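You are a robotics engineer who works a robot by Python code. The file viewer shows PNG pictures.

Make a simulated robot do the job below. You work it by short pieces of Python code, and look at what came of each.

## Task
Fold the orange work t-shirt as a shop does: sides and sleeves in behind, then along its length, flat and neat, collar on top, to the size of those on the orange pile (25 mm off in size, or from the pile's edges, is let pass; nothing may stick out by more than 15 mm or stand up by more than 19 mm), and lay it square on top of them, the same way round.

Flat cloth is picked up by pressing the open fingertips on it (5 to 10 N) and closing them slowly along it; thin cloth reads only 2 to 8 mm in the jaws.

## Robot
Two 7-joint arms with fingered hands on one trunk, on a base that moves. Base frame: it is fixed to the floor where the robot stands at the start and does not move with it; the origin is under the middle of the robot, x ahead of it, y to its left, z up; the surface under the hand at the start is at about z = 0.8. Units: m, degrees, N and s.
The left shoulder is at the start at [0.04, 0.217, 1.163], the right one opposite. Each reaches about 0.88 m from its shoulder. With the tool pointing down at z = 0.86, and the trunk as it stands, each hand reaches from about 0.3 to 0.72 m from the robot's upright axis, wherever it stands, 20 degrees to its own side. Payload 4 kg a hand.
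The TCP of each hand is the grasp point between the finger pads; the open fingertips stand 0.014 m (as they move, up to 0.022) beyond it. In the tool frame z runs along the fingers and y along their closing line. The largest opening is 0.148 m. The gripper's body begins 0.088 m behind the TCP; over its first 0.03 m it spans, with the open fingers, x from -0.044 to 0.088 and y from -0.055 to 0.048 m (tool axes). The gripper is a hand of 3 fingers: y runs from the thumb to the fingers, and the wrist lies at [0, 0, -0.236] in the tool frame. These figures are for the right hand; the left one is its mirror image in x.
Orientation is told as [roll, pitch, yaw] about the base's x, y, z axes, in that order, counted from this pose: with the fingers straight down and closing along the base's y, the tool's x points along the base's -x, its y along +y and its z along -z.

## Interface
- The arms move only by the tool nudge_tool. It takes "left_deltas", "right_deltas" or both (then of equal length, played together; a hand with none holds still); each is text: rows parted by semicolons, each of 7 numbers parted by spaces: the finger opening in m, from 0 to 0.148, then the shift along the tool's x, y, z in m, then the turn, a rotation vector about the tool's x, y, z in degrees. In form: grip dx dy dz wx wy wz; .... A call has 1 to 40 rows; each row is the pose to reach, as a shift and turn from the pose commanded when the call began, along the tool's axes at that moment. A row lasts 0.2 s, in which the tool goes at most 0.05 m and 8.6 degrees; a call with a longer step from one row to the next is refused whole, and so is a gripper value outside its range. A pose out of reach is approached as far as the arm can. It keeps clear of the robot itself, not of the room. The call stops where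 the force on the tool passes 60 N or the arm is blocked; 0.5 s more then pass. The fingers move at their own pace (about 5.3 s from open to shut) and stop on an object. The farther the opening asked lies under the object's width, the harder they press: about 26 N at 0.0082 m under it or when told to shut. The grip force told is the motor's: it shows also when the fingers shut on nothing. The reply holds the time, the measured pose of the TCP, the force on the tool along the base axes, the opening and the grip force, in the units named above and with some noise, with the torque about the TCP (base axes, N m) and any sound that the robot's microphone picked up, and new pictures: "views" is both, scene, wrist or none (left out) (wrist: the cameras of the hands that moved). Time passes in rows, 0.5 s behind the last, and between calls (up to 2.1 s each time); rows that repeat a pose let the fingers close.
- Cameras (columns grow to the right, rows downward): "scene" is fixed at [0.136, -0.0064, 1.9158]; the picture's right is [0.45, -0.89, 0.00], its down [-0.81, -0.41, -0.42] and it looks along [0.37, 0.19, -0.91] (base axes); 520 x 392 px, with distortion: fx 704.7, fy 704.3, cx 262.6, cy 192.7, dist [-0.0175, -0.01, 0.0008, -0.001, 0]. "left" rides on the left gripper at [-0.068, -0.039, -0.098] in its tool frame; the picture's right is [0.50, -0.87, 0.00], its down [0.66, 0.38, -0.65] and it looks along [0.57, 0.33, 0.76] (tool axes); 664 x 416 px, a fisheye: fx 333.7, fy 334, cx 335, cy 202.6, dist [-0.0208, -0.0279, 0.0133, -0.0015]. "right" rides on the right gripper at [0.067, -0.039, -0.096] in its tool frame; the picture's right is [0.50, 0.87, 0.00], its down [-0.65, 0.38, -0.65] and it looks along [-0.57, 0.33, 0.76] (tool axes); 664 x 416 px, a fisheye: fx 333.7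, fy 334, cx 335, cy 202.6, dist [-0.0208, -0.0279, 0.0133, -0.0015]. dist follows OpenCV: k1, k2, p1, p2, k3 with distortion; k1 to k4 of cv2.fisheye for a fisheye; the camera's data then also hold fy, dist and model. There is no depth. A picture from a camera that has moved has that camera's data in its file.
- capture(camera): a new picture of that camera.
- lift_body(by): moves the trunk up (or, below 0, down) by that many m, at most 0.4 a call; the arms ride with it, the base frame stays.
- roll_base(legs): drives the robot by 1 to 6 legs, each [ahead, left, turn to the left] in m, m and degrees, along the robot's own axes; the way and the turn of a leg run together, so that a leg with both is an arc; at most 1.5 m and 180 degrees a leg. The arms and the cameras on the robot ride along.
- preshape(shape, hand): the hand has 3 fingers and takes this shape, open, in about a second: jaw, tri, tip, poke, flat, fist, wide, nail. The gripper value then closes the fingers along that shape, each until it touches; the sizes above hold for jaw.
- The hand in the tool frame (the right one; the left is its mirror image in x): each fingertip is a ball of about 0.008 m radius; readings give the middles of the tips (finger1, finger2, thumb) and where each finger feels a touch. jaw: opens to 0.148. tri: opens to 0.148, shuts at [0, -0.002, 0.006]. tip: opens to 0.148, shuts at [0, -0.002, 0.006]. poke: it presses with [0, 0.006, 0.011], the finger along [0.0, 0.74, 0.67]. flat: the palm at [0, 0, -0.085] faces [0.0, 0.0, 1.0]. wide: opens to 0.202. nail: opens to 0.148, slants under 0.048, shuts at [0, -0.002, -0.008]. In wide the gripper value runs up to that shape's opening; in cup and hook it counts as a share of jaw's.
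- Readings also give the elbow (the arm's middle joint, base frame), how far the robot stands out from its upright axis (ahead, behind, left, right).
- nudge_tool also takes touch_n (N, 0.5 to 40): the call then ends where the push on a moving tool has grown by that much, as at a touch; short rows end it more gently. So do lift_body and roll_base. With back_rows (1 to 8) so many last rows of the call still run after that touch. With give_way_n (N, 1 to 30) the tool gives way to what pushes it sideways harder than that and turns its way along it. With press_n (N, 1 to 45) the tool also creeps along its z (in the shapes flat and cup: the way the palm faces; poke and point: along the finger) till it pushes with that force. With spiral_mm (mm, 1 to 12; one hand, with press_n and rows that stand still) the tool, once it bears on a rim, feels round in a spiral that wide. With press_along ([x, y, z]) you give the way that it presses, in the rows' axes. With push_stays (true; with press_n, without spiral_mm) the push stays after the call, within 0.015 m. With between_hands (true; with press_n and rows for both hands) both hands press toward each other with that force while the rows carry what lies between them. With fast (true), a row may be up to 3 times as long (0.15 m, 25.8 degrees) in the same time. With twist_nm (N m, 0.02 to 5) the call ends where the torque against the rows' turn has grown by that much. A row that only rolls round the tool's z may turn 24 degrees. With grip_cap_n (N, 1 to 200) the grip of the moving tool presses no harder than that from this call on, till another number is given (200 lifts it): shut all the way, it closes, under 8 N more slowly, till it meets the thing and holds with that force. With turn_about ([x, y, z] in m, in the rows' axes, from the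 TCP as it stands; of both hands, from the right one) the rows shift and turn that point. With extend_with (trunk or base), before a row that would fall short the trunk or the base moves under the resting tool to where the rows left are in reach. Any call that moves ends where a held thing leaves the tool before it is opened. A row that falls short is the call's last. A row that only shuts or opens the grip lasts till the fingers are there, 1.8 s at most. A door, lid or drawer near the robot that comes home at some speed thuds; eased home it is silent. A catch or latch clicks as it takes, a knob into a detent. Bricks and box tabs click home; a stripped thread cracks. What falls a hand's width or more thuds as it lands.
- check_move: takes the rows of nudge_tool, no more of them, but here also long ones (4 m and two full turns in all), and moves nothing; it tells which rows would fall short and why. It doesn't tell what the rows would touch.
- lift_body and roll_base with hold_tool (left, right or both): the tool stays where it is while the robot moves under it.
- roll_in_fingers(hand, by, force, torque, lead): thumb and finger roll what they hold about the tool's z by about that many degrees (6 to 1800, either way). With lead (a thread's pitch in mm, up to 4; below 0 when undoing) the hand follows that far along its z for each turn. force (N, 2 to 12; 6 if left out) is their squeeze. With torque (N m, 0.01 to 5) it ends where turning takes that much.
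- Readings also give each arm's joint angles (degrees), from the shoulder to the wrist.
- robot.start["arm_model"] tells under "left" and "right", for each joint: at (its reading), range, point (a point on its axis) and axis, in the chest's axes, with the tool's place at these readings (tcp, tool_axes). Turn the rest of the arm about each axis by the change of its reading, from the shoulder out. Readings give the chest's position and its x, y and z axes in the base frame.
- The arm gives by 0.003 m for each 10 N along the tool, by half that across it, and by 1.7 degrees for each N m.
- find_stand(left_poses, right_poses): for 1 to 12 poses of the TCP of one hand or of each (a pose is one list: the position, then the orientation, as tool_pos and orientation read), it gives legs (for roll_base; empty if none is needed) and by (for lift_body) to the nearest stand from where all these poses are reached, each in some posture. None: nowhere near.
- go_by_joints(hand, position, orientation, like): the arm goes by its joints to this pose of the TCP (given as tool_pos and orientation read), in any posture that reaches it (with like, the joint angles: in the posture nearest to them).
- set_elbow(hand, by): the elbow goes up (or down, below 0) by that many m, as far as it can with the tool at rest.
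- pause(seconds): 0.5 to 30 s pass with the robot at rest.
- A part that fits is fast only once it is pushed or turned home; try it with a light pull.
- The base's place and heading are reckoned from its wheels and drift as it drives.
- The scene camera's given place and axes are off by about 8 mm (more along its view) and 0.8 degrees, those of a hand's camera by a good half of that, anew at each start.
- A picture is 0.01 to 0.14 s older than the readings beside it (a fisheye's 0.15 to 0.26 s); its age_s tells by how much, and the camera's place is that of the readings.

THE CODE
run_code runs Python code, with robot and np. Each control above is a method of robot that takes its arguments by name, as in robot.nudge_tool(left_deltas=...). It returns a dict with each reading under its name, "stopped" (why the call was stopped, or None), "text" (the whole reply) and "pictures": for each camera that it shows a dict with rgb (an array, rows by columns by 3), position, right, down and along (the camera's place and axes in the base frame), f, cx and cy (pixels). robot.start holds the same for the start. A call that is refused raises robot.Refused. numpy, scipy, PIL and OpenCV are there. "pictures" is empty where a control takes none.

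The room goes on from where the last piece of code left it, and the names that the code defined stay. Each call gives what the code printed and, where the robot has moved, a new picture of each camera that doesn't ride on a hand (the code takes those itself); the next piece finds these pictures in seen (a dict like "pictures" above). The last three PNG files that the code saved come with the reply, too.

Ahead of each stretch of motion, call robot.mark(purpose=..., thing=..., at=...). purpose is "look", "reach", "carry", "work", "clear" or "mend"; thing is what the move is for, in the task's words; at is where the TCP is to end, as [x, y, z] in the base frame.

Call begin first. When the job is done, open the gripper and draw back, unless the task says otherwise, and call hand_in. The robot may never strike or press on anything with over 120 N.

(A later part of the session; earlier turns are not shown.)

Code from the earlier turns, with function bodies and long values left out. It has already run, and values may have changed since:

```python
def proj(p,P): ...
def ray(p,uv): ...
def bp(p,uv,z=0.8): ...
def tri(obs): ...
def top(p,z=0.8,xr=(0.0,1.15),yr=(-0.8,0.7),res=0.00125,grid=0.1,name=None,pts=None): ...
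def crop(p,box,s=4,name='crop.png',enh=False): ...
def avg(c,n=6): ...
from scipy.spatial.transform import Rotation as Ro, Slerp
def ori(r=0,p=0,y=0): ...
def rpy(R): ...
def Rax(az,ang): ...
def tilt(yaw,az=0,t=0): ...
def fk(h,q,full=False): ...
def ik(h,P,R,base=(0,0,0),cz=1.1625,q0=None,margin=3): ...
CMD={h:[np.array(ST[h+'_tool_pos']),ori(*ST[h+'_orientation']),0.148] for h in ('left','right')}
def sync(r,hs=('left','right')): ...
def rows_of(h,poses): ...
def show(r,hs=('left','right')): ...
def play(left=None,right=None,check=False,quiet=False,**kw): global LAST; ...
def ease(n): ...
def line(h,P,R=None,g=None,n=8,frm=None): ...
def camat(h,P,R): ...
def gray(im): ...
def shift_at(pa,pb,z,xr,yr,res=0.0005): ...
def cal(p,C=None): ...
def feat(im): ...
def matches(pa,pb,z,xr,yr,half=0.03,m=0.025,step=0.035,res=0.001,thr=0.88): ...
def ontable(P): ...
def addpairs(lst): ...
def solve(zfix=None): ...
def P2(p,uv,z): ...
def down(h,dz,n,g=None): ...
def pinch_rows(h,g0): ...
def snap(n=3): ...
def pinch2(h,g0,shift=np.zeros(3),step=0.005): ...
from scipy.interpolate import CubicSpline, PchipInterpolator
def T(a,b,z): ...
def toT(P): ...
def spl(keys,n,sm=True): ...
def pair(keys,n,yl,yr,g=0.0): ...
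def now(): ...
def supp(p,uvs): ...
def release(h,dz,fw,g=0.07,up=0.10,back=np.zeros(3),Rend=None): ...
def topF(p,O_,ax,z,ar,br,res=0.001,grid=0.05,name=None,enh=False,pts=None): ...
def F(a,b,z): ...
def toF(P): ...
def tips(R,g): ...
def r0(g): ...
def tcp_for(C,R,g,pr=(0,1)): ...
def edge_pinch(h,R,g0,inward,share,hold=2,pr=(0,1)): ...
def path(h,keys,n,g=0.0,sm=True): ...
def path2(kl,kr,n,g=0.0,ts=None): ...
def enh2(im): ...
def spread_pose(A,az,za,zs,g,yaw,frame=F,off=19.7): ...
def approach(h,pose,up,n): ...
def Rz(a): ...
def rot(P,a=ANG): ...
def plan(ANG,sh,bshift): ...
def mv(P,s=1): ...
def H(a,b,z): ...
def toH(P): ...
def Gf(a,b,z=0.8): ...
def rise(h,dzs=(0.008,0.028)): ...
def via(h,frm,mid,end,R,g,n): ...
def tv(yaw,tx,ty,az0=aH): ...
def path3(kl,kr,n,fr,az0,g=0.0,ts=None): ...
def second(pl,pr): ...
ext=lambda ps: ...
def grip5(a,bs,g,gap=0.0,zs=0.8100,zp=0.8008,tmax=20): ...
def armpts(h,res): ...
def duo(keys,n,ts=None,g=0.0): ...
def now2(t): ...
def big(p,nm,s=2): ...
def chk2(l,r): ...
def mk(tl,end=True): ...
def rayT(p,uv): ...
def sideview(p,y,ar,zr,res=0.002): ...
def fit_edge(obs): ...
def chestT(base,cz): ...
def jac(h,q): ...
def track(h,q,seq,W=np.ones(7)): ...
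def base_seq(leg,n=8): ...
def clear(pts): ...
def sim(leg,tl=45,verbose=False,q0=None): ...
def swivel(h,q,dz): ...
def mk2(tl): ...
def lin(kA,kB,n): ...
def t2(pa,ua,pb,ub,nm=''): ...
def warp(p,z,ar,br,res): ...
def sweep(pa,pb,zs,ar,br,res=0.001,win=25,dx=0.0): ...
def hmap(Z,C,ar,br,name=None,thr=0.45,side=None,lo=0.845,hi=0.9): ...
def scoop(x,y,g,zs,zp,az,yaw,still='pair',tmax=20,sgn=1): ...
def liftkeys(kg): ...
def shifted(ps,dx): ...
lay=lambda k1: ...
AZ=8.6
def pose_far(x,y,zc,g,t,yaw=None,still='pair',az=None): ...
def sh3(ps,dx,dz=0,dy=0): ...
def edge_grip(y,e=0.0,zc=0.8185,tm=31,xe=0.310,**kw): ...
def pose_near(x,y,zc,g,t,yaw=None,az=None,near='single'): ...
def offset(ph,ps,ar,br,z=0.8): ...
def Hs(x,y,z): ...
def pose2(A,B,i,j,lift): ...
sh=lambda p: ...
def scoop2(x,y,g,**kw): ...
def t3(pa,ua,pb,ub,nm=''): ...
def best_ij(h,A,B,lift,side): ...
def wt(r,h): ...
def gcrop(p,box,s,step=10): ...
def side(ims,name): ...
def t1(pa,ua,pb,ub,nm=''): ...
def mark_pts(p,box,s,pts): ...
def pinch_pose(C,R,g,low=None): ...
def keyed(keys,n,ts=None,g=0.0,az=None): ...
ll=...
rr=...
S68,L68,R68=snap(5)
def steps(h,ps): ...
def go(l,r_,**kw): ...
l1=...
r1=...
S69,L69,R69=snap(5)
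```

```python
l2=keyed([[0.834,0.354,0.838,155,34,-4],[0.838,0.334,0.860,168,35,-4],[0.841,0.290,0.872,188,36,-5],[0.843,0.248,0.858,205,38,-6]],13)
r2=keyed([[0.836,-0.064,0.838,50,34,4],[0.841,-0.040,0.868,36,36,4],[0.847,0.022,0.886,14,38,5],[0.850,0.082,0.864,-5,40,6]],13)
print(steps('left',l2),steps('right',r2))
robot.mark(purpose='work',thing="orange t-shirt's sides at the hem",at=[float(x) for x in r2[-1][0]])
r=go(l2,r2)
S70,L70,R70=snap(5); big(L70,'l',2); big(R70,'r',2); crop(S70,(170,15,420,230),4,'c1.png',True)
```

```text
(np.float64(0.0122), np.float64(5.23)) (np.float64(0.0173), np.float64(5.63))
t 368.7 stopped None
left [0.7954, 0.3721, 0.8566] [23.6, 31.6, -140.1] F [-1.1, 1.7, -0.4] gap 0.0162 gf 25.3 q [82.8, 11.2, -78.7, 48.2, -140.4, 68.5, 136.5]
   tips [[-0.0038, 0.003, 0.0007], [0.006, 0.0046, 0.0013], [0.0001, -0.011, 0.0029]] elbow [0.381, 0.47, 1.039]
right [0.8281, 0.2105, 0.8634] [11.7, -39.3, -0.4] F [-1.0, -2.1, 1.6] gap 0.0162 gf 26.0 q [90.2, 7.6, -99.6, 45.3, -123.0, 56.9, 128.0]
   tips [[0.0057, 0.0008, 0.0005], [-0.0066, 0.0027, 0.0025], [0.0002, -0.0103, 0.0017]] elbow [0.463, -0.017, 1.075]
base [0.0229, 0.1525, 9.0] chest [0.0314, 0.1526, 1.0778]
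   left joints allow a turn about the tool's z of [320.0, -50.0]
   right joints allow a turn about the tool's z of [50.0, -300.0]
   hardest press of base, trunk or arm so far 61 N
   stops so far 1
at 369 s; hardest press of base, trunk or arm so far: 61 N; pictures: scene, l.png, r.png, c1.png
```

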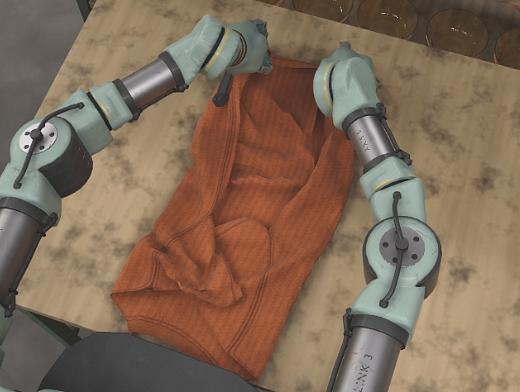

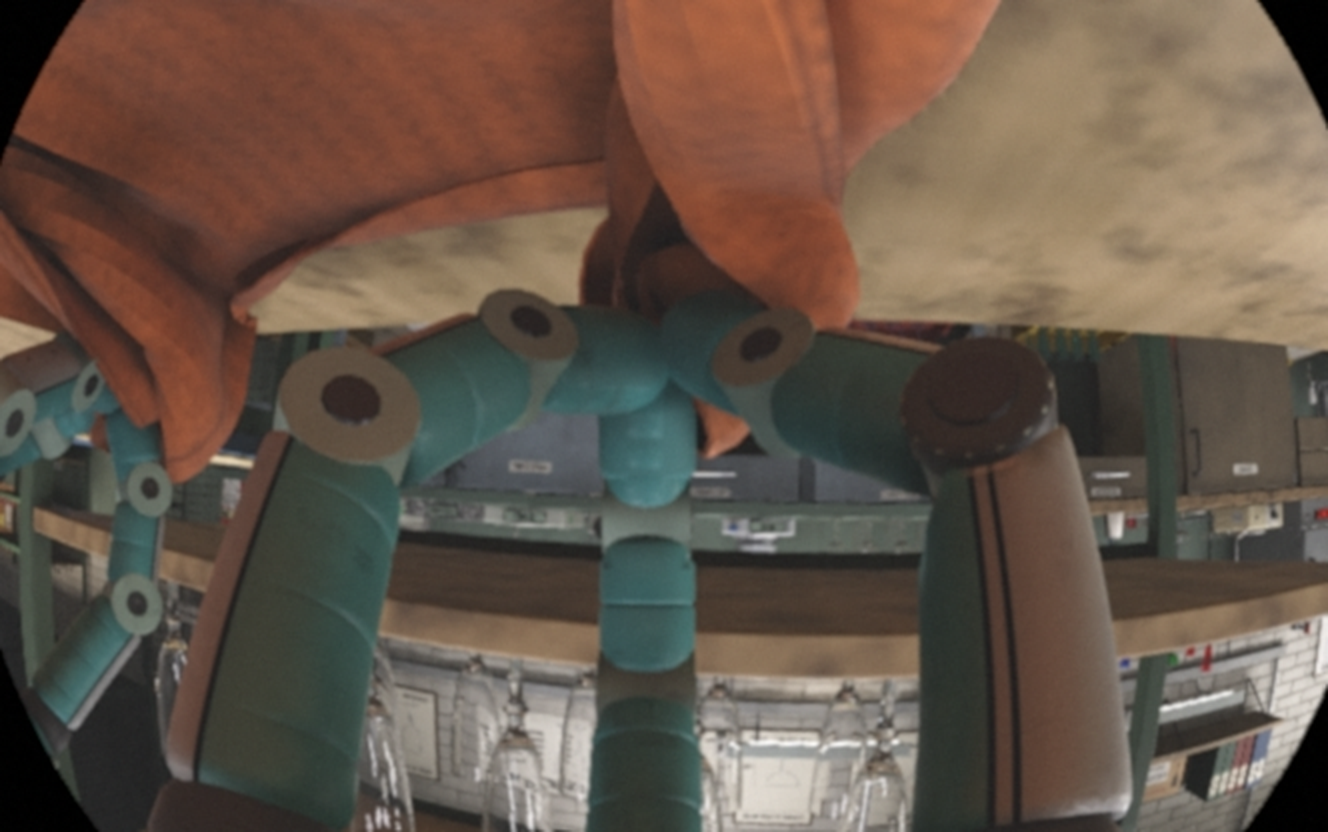

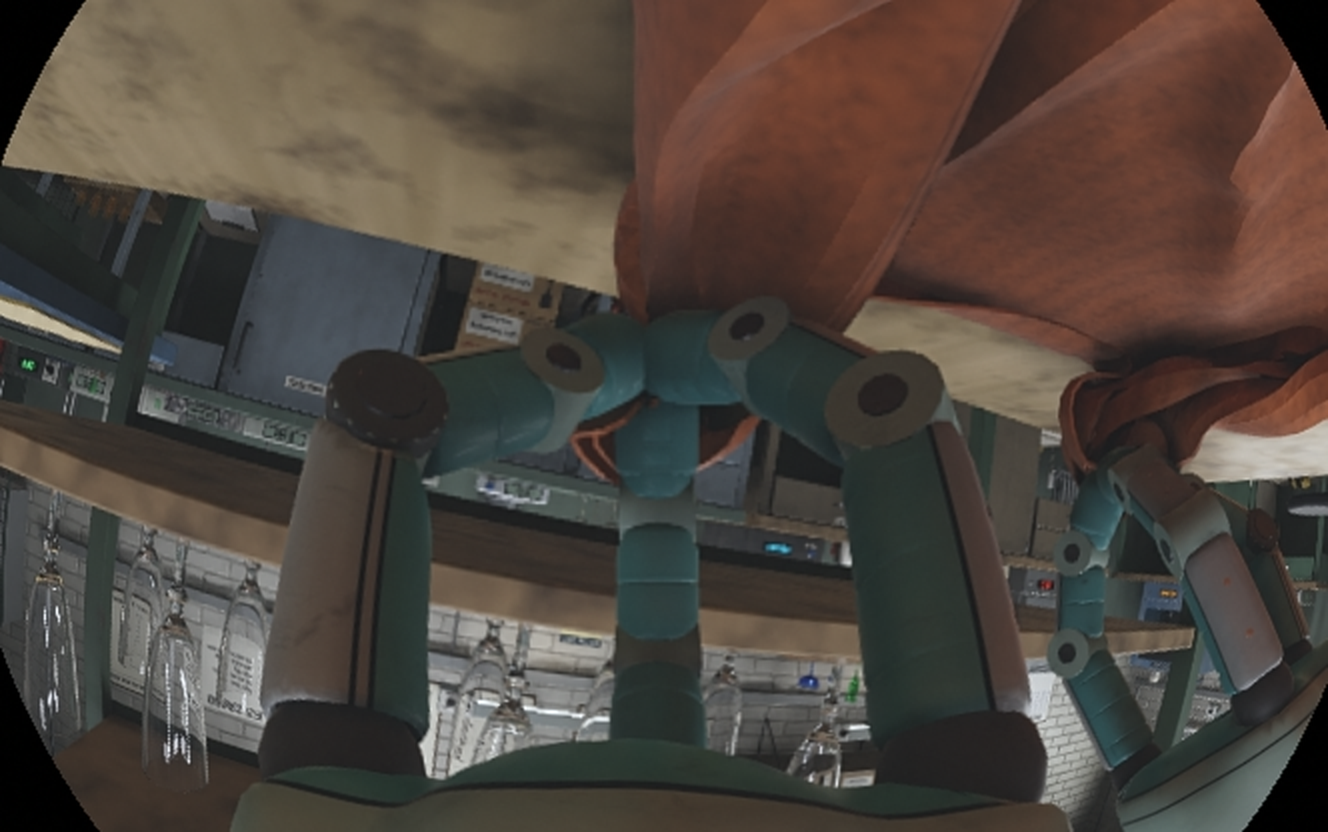

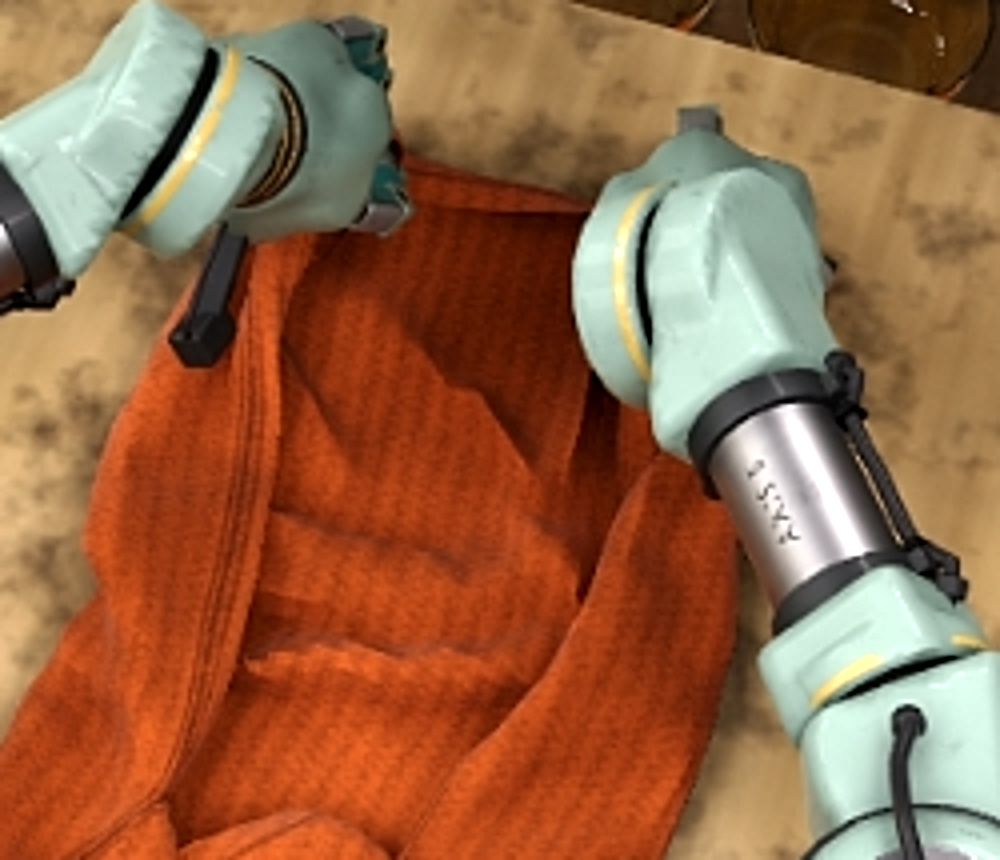

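```python
print('cams',[toT(cal(p)['position']).round(3) for p in (L70,R70)])
for z in (0.803,0.815):
    print(z,'L',[toT(P2(L70,u,z)).round(3).tolist() for u in [(605,205),(450,218),(330,248),(250,310),(845,175),(950,85),(995,5)]])
    print(z,'R',[toT(P2(R70,u,z)).round(3).tolist() for u in [(870,298),(980,325),(1085,368),(615,250),(635,180),(635,5)]])
a=topF(L70,(0,0),8.7,0.805,(0.66,0.96),(0.0,0.35),0.0005,0.05,enh=True); b=topF(R70,(0,0),8.7,0.805,(0.66,0.96),(-0.02,0.33),0.0005,0.05,enh=True); side([a,b],'tt.png')
S70b=dict(S70); S70b['position']=S70['position']+T(-0.003,0.02,0); S69b=dict(S69); S69b['position']=S69['position']+T(-0.003,0.02,0)
side([topF(S69b,(0,0),8.7,0.812,(0.28,0.94),(-0.1,0.42),0.0008,0.05,enh=True),topF(S70b,(0,0),8.7,0.812,(0.28,0.94),(-0.1,0.42),0.0008,0.05,enh=True)],'ts.png')
side([gcrop(L70,(0,40,170,270),4),gcrop(R70,(500,130,664,290),5)],'c1.png')
```

```text
cams [array([0.731, 0.264, 0.879]), array([0.723, 0.042, 0.887])]
0.803 L [[0.878, 0.229, 0.803], [0.88, 0.186, 0.803], [0.892, 0.137, 0.803], [0.944, 0.055, 0.803], [0.863, 0.287, 0.803], [0.826, 0.302, 0.803], [0.803, 0.304, 0.803]]
0.803 R [[0.9, 0.167, 0.803], [0.885, 0.208, 0.803], [0.879, 0.27, 0.803], [0.931, 0.085, 0.803], [0.879, 0.075, 0.803], [0.814, 0.054, 0.803]]
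0.815 L [[0.855, 0.235, 0.815], [0.857, 0.198, 0.815], [0.866, 0.157, 0.815], [0.911, 0.088, 0.815], [0.842, 0.283, 0.815], [0.811, 0.296, 0.815], [0.792, 0.298, 0.815]]
0.815 R [[0.874, 0.149, 0.815], [0.862, 0.184, 0.815], [0.857, 0.237, 0.815], [0.901, 0.079, 0.815], [0.856, 0.07, 0.815], [0.801, 0.052, 0.815]]
at 369 s; hardest press of base, trunk or arm so far: 61 N; pictures: tt.png, ts.png, c1.png
```

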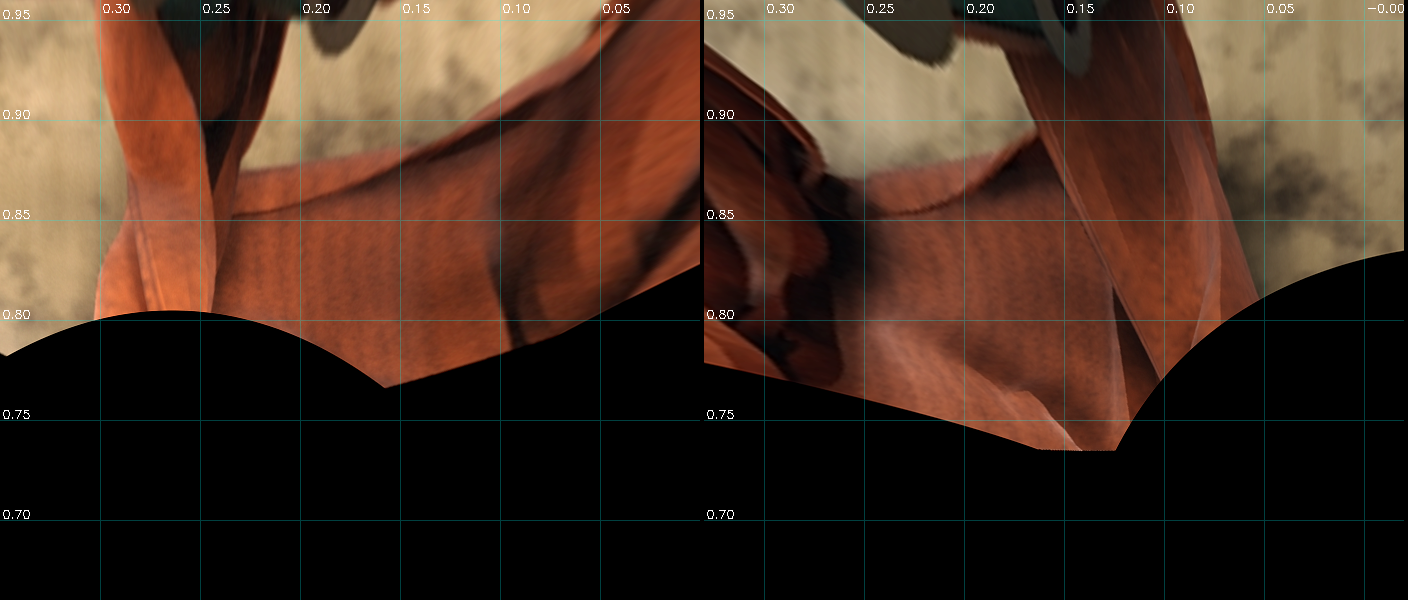

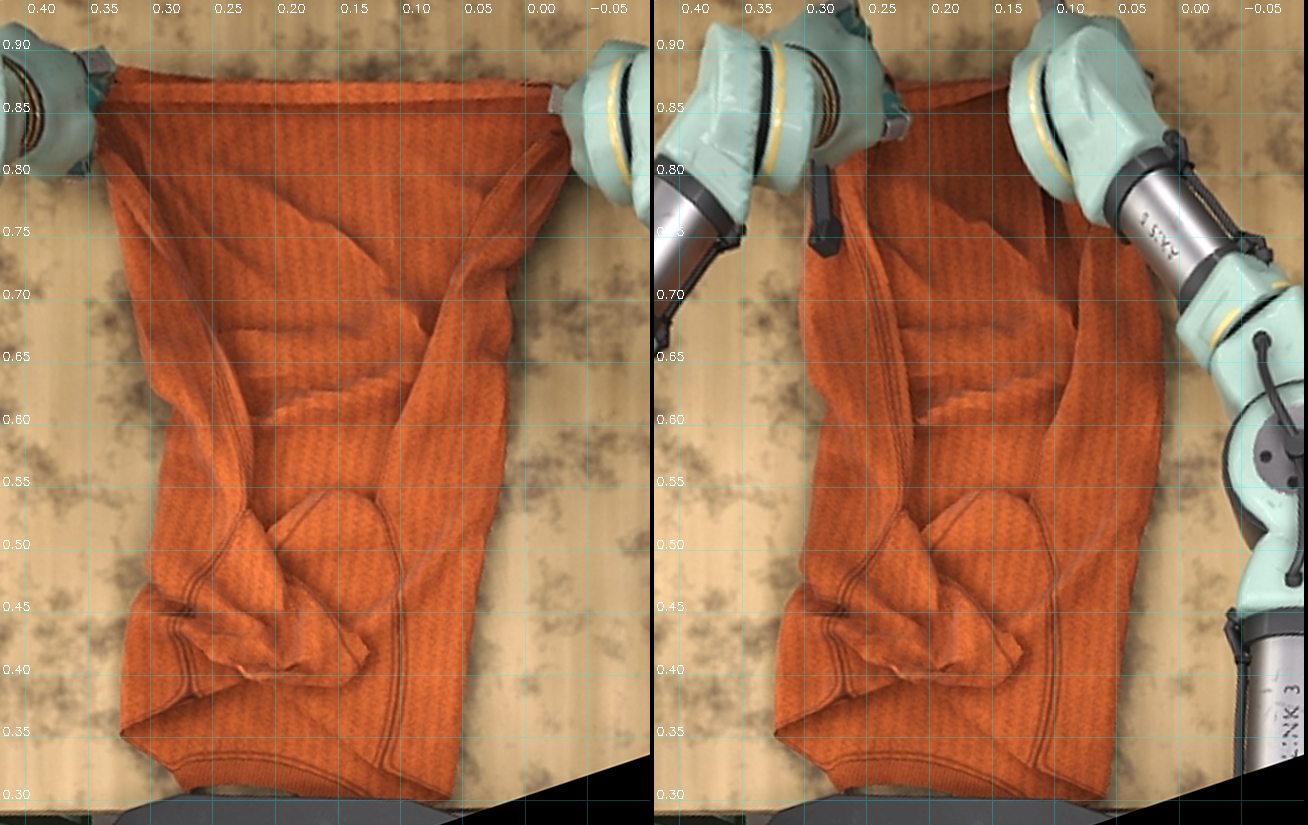

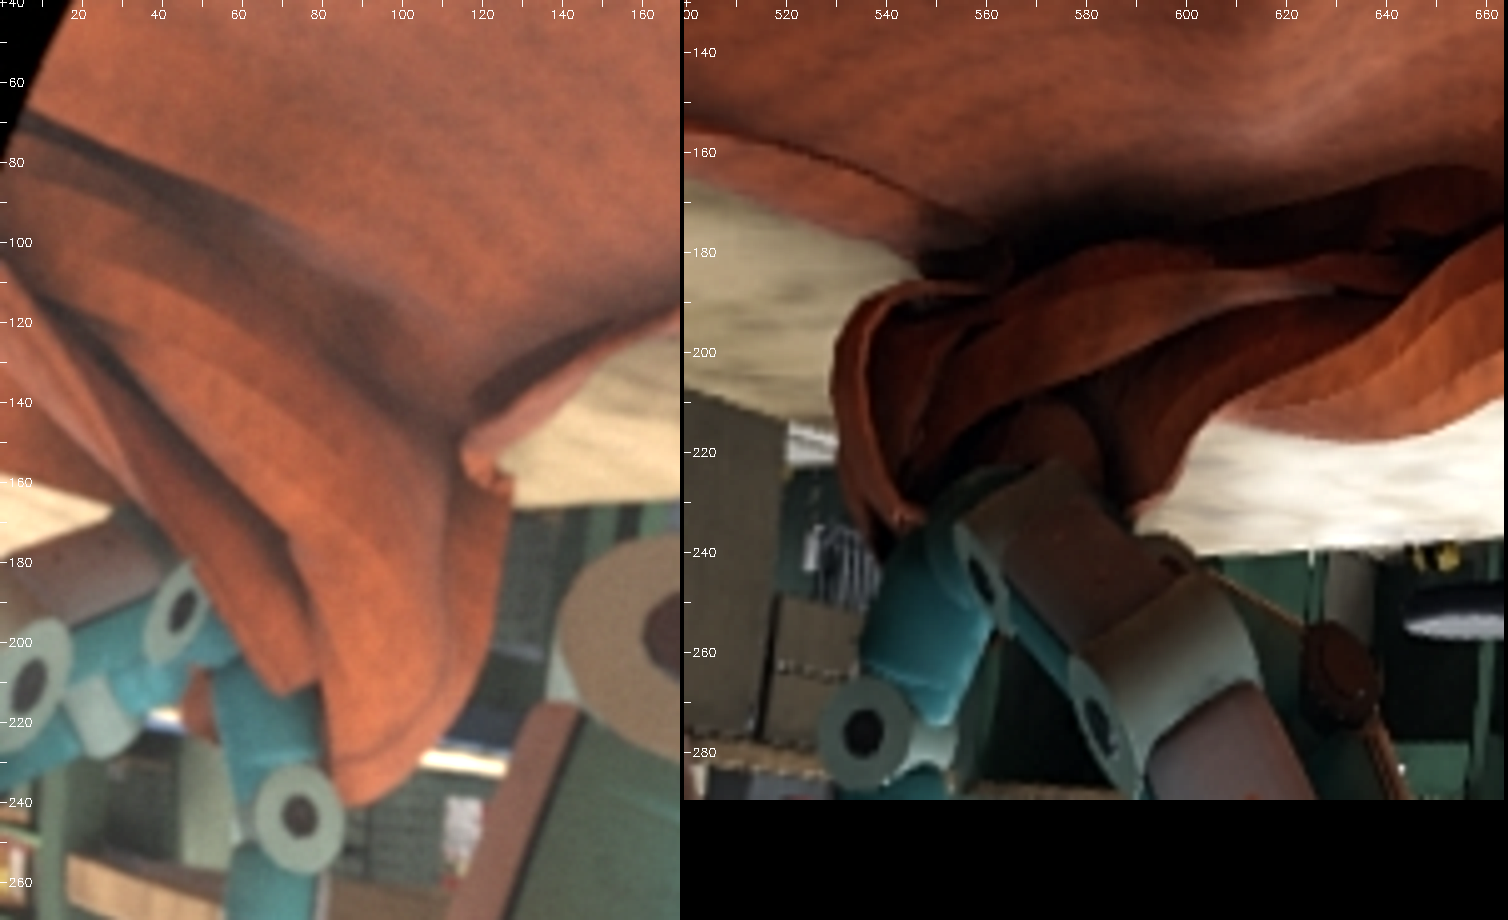

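```python
l2=keyed([[0.843,0.248,0.858,205,38,-6],[0.838,0.282,0.851,205,36,-4],[0.833,0.304,0.838,205,34,-2]],7)
r2=keyed([[0.850,0.082,0.864,-5,40,6],[0.843,0.040,0.856,-8,37,4],[0.836,0.010,0.840,-10,35,2]],7)
robot.mark(purpose='work',thing="orange t-shirt's sides at the hem",at=[float(x) for x in r2[-1][0]])
r=go(l2,r2,quiet=True)
S71,L71,R71=snap(5); big(L71,'l',2); big(R71,'r',2); crop(S71,(150,5,440,230),4,'c1.png',True)
```

```text
at 371 s; hardest press of base, trunk or arm so far: 61 N; pictures: scene, l.png, r.png, c1.png
```

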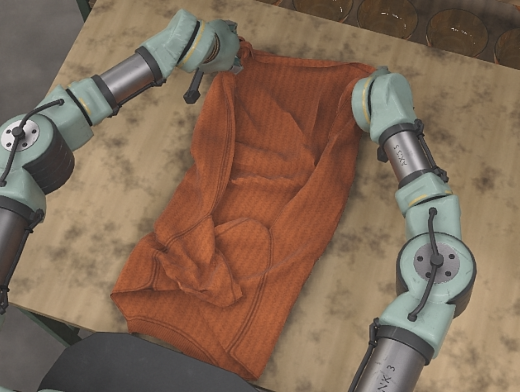

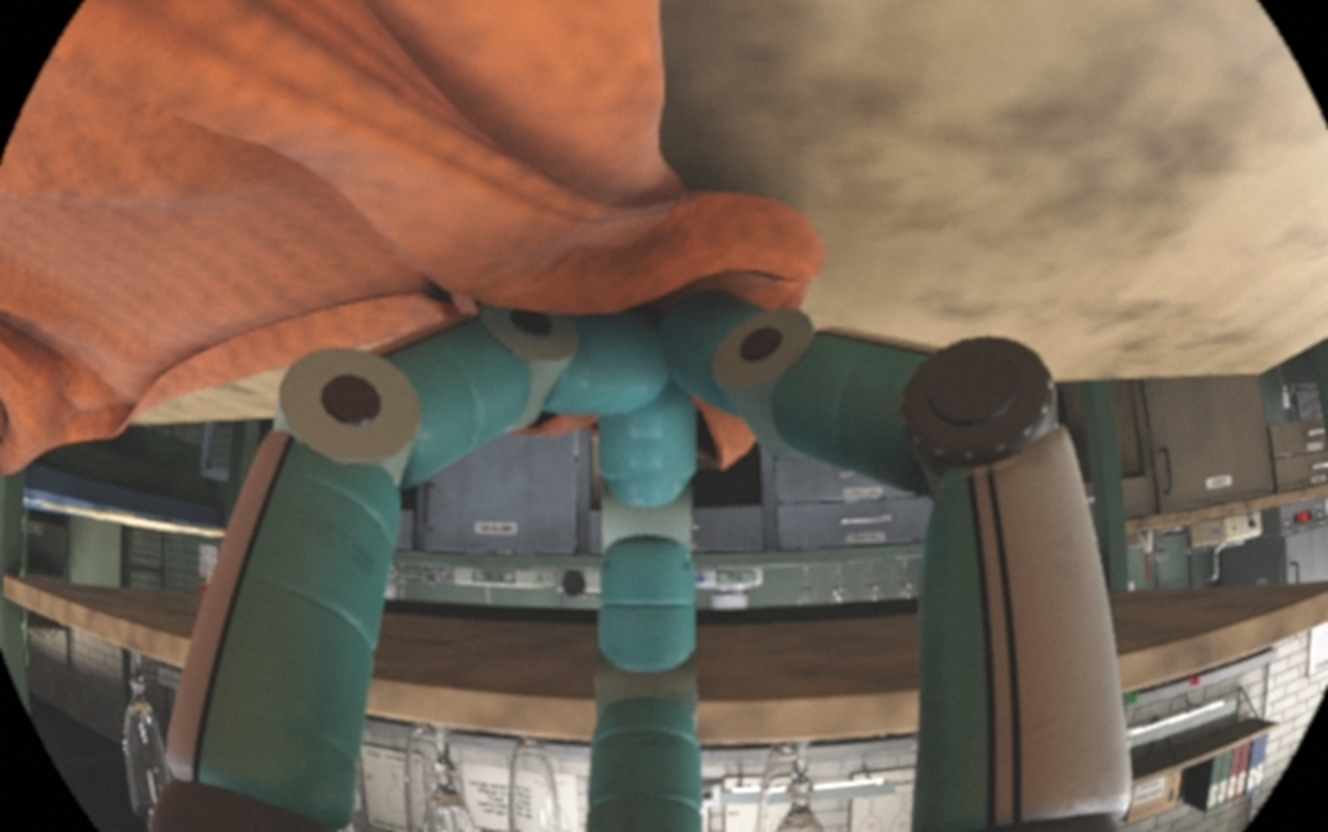

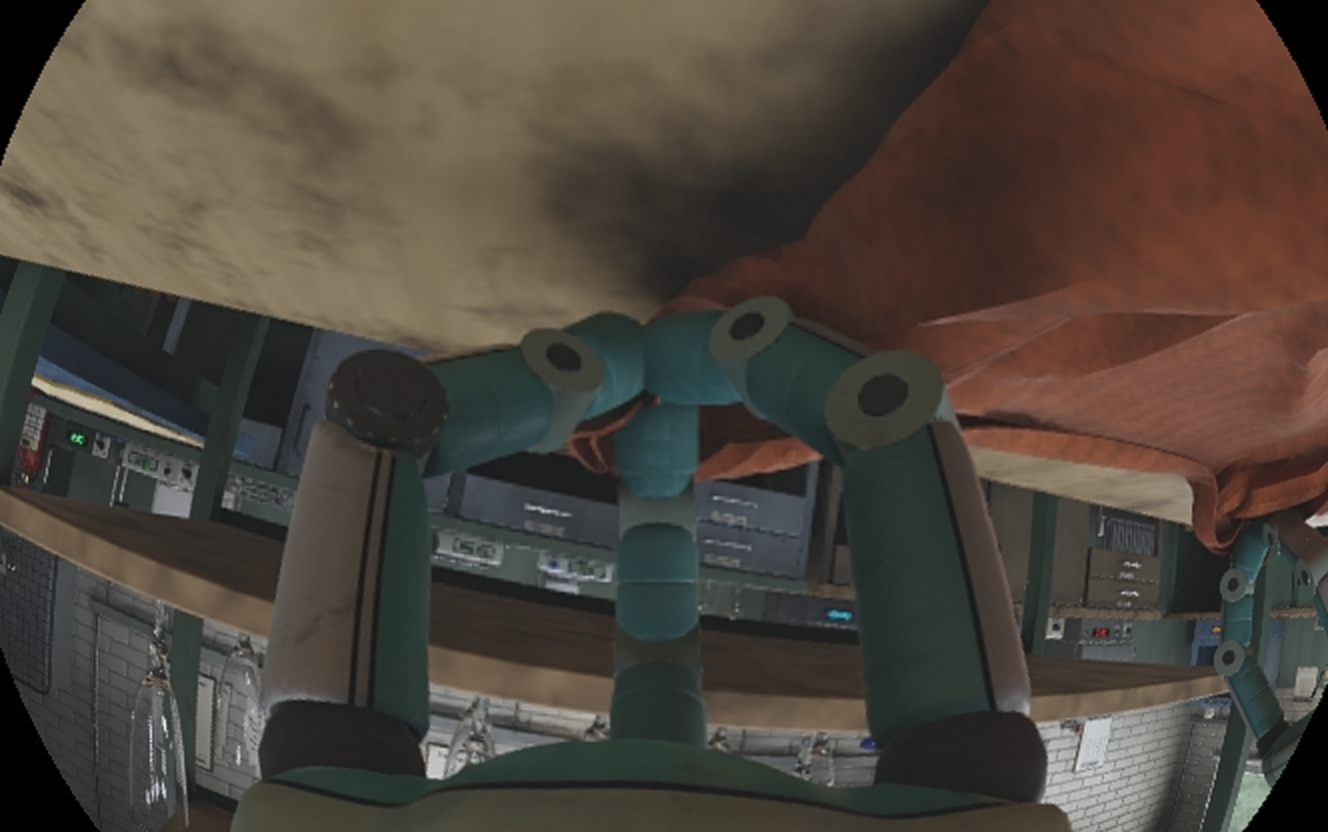

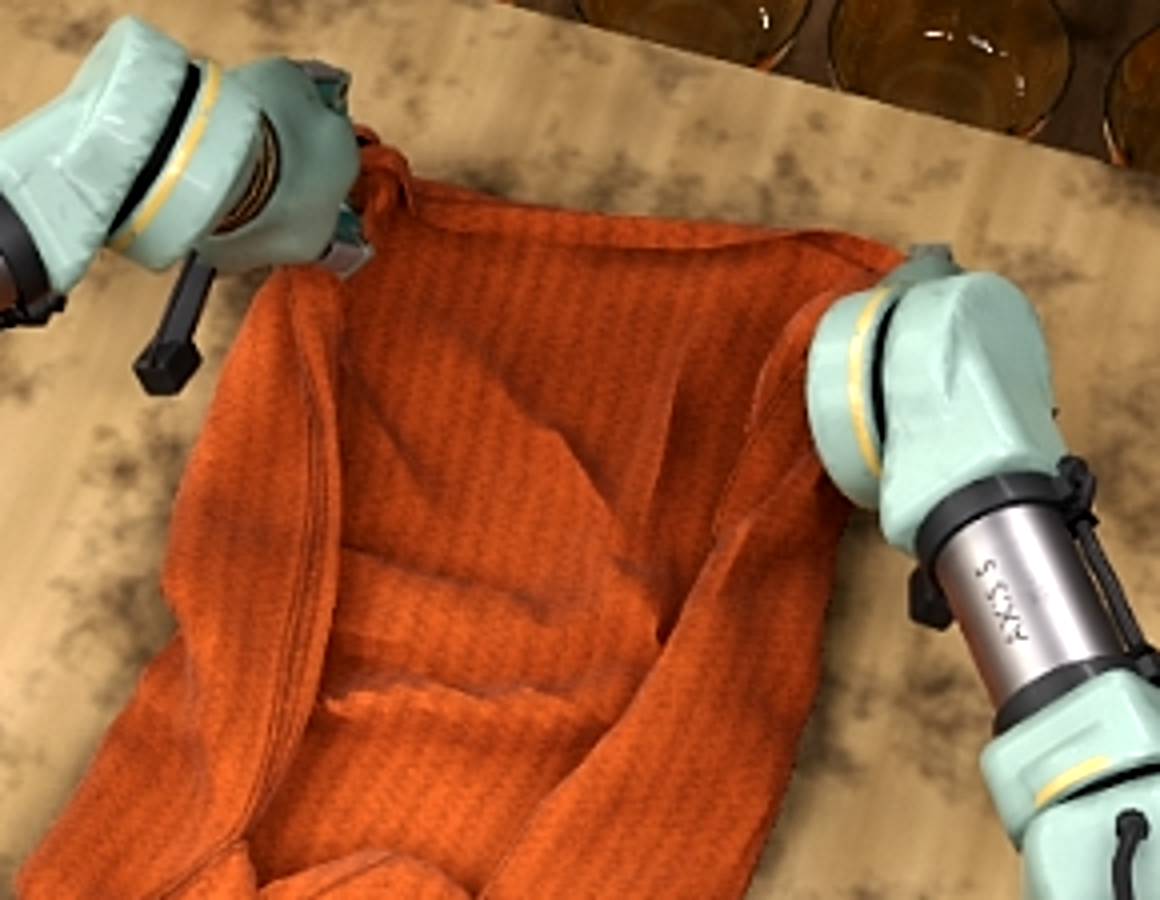

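```python
l1=keyed([[0.833,0.304,0.838,205,34,-2],[0.828,0.322,0.866,165,32,-1],[0.830,0.348,0.866,100,32,0],[0.842,0.366,0.836,60,36,0]],23,ts=[0,1,2.3,3.4])
r1=keyed([[0.836,0.010,0.840,-10,35,2],[0.830,-0.012,0.866,26,32,1],[0.832,-0.048,0.866,84,32,0],[0.844,-0.068,0.836,120,36,0]],23,ts=[0,1,2.3,3.4])
print(steps('left',l1),steps('right',r1))
robot.mark(purpose='mend',thing="orange t-shirt's hem",at=[float(x) for x in r1[-1][0]])
r=go(l1,r1)
S72,L72,R72=snap(5); big(L72,'l',2); big(R72,'r',2); crop(S72,(110,0,470,270),3,'c1.png',True)
```

```text
(np.float64(0.0055), np.float64(10.16)) (np.float64(0.0057), np.float64(9.05))
Traceback (most recent call last):
  File "code142", line 5, in <module>
    r=go(l1,r1)
  File "code138", line 6, in go
    if ps is not None: d,a=steps(h,ps); assert kw.get('fast') or (d<=0.05 and a<=8.55),(h,d,a)
                                               ^^^^^^^^^^^^^^^^^^^^^^^^^^^^^^^^^^^^^^^
AssertionError: ('left', np.float64(0.0055), np.float64(10.16))
at 371 s; hardest press of base, trunk or arm so far: 61 N; pictures: none, as the robot has not moved
```

```python
def keyl(keys,n,ts,g=0.0):
    keys=np.array(keys,float); ts=np.array(ts,float)/ts[-1]
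    return [(T(x,y,z),tv(AZ+yw,tx,ty,AZ),g) for x,y,z,yw,tx,ty in PchipInterpolator(ts,keys)(np.linspace(0,1,n+1)[1:])]
l1=keyl([[0.833,0.304,0.838,205,34,-2],[0.828,0.322,0.866,162.4,32,-1],[0.830,0.348,0.866,107,32,0],[0.842,0.366,0.836,60,36,0]],18,[0,1,2.3,3.4])
r1=keyl([[0.836,0.010,0.840,-10,35,2],[0.830,-0.012,0.866,28.2,32,1],[0.832,-0.048,0.866,78,32,0],[0.844,-0.068,0.836,120,36,0]],18,[0,1,2.3,3.4])
print(steps('left',l1),steps('right',r1))
robot.mark(purpose='mend',thing="orange t-shirt's hem",at=[float(x) for x in r1[-1][0]])
r=go(l1,r1)
S72,L72,R72=snap(5); big(L72,'l',2); big(R72,'r',2); crop(S72,(110,0,470,270),3,'c1.png',True)
```

```text
(np.float64(0.0085), np.float64(8.14)) (np.float64(0.0085), np.float64(7.3))
t 375.8 stopped None
left [0.7768, 0.4885, 0.8354] [-32.4, -17.8, 73.3] F [-0.7, 0.9, -0.9] gap 0.016 gf 26.4 q [89.0, 20.4, -100.0, 48.7, -121.0, 58.6, -9.5]
   tips [[-0.0053, 0.0016, 0.002], [0.0051, 0.0038, 0.0012], [0.0001, -0.011, 0.0029]] elbow [0.362, 0.526, 1.067]
right [0.8455, 0.0608, 0.8342] [-32.6, 17.0, 123.8] F [-1.1, -1.5, 1.6] gap 0.0162 gf 25.9 q [92.7, 19.9, -111.2, 48.5, -110.1, 52.6, -6.1]
   tips [[0.0053, -0.0008, 0.0007], [-0.0077, 0.0042, 0.0018], [0.0002, -0.0103, 0.0017]] elbow [0.463, -0.097, 1.085]
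base [0.0229, 0.1525, 9.0] chest [0.0312, 0.1524, 1.0778]
   left joints allow a turn about the tool's z of [160.0, -200.0]
   right joints allow a turn about the tool's z of [190.0, -160.0]
   hardest press of base, trunk or arm so far 61 N
   stops so far 1
at 376 s; hardest press of base, trunk or arm so far: 61 N; pictures: scene, l.png, r.png, c1.png
```

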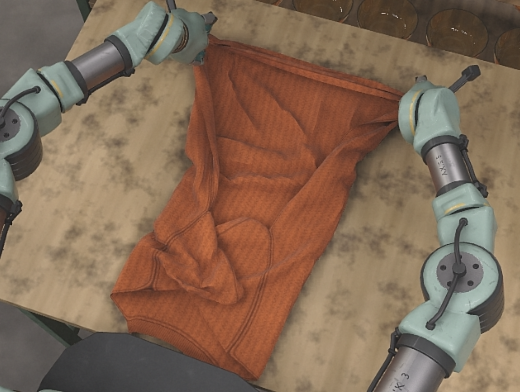

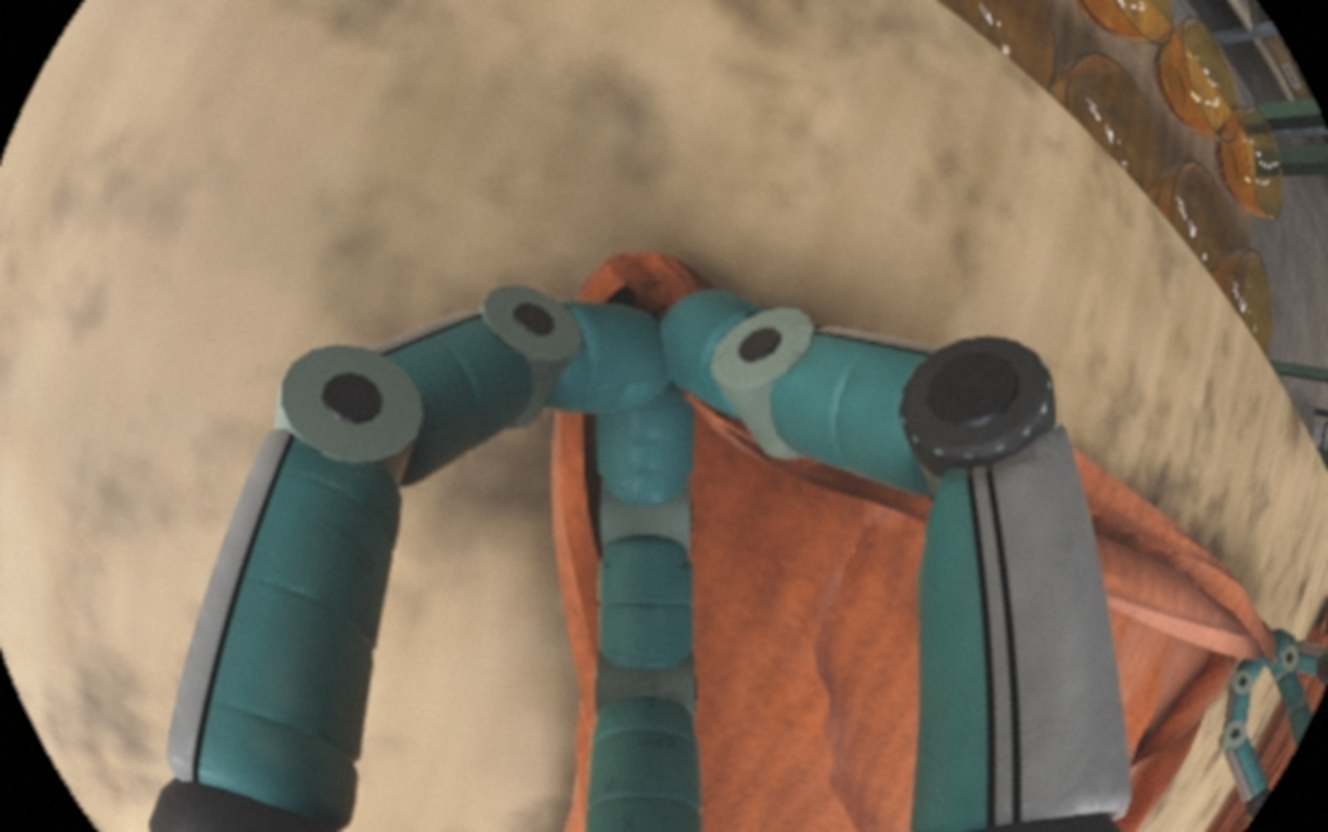

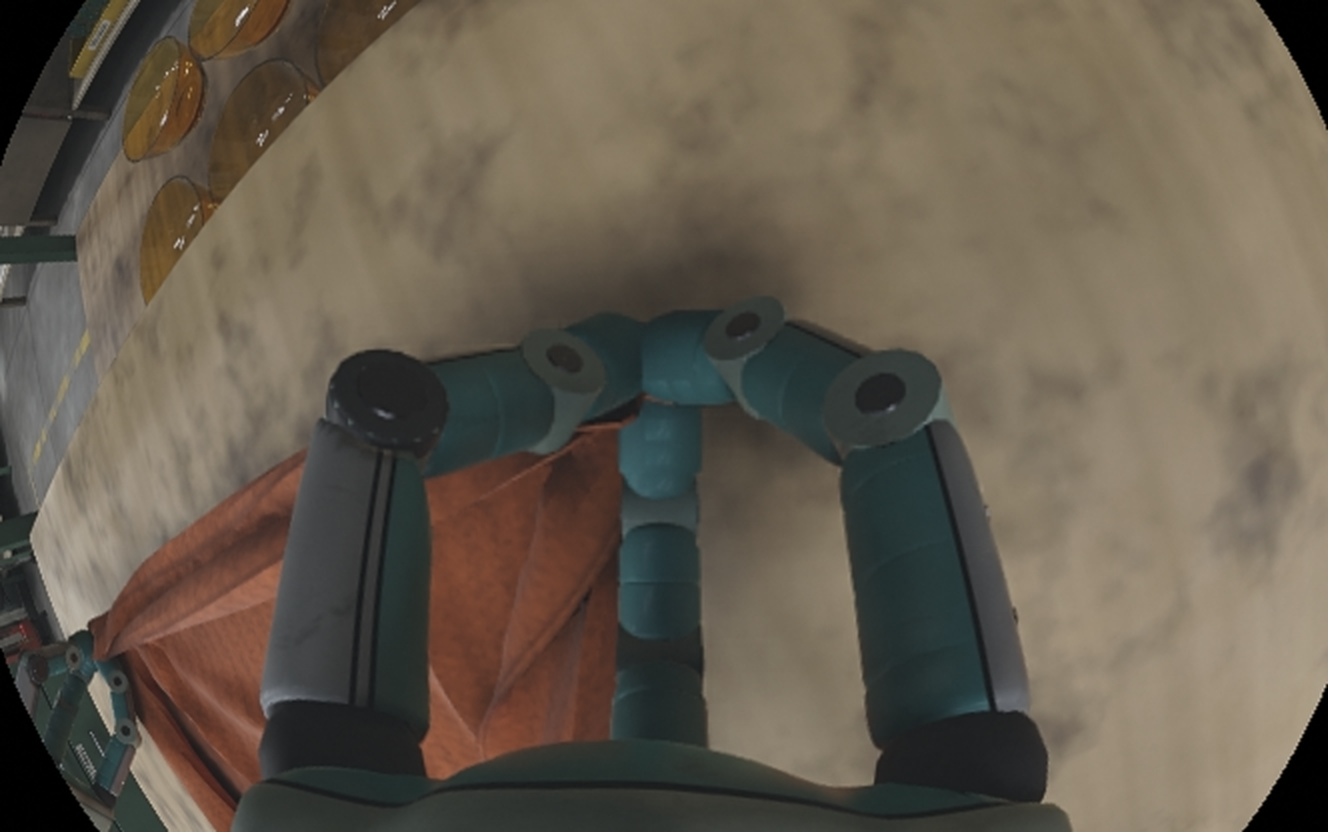

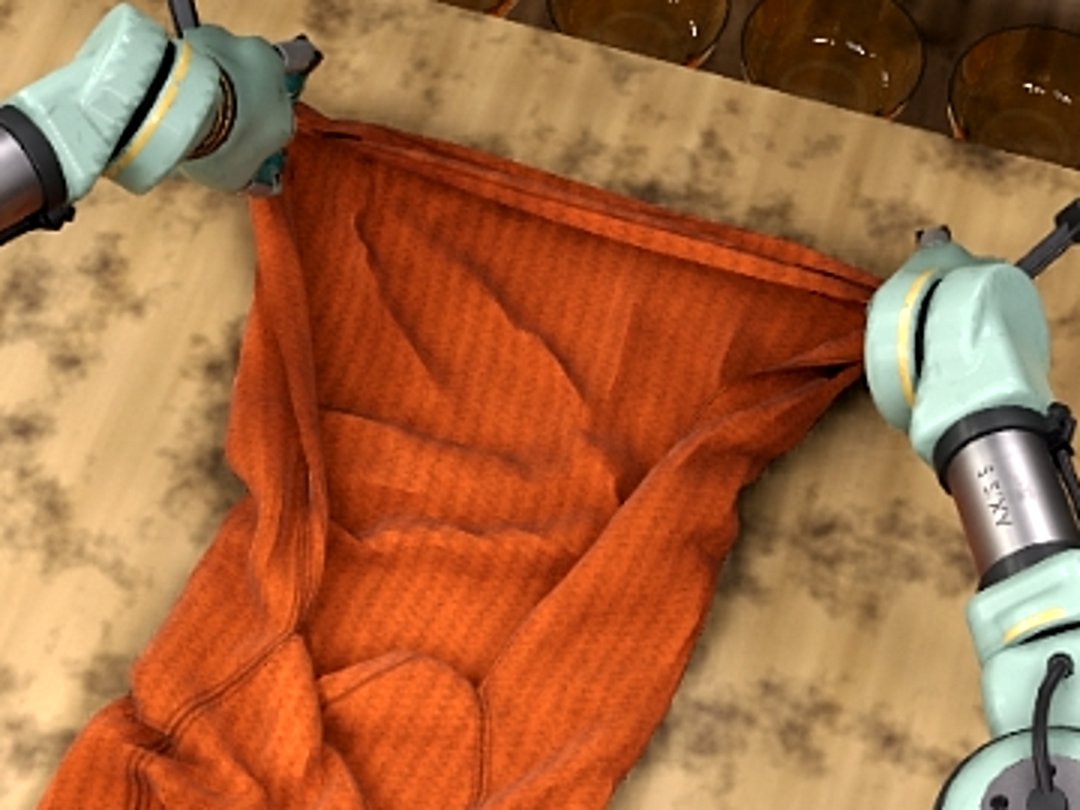

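```python
l2=keyed([[0.842,0.366,0.836,60,36,0],[0.860,0.358,0.856,60,40,0],[0.873,0.325,0.872,60,44,0],[0.878,0.280,0.872,60,46,-2],[0.880,0.232,0.854,60,47,-4]],14)
r2=keyed([[0.844,-0.068,0.836,120,36,0],[0.862,-0.060,0.857,120,41,0],[0.877,-0.022,0.876,120,45,0],[0.884,0.026,0.877,120,48,2],[0.886,0.080,0.857,120,50,4]],14)
print(chk2(l2,r2))
robot.mark(purpose='work',thing="orange t-shirt's sides at the hem",at=[float(x) for x in r2[-1][0]])
r=go(l2,r2)
S73,L73,R73=snap(5); big(L73,'l',2); big(R73,'r',2); crop(S73,(150,5,440,230),4,'c1.png',True)
```

```text
every row is in reach
t 380.1 stopped None
left [0.8341, 0.3613, 0.8535] [-44.3, -18.8, 76.1] F [-0.7, 1.8, -0.9] gap 0.016 gf 25.9 q [86.7, 4.8, -98.4, 37.8, -129.2, 49.4, 4.8]
   tips [[-0.0053, 0.0016, 0.002], [0.0051, 0.0038, 0.0012], [0.0001, -0.011, 0.0029]] elbow [0.391, 0.431, 1.053]
right [0.864, 0.2135, 0.8565] [-47.7, 19.1, 120.1] F [-1.1, -2.8, 1.7] gap 0.0162 gf 25.7 q [89.5, 3.3, -110.5, 37.9, -123.5, 42.3, 15.6]
   tips [[0.0053, -0.0008, 0.0007], [-0.0077, 0.0042, 0.0018], [0.0002, -0.0103, 0.0017]] elbow [0.459, 0.009, 1.065]
base [0.0229, 0.1525, 9.0] chest [0.0314, 0.1525, 1.0778]
   left joints allow a turn about the tool's z of [180.0, -180.0]
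   right joints allow a turn about the tool's z of [180.0, -190.0]
   hardest press of base, trunk or arm so far 61 N
   stops so far 1
at 380 s; hardest press of base, trunk or arm so far: 61 N; pictures: scene, l.png, r.png, c1.png
```

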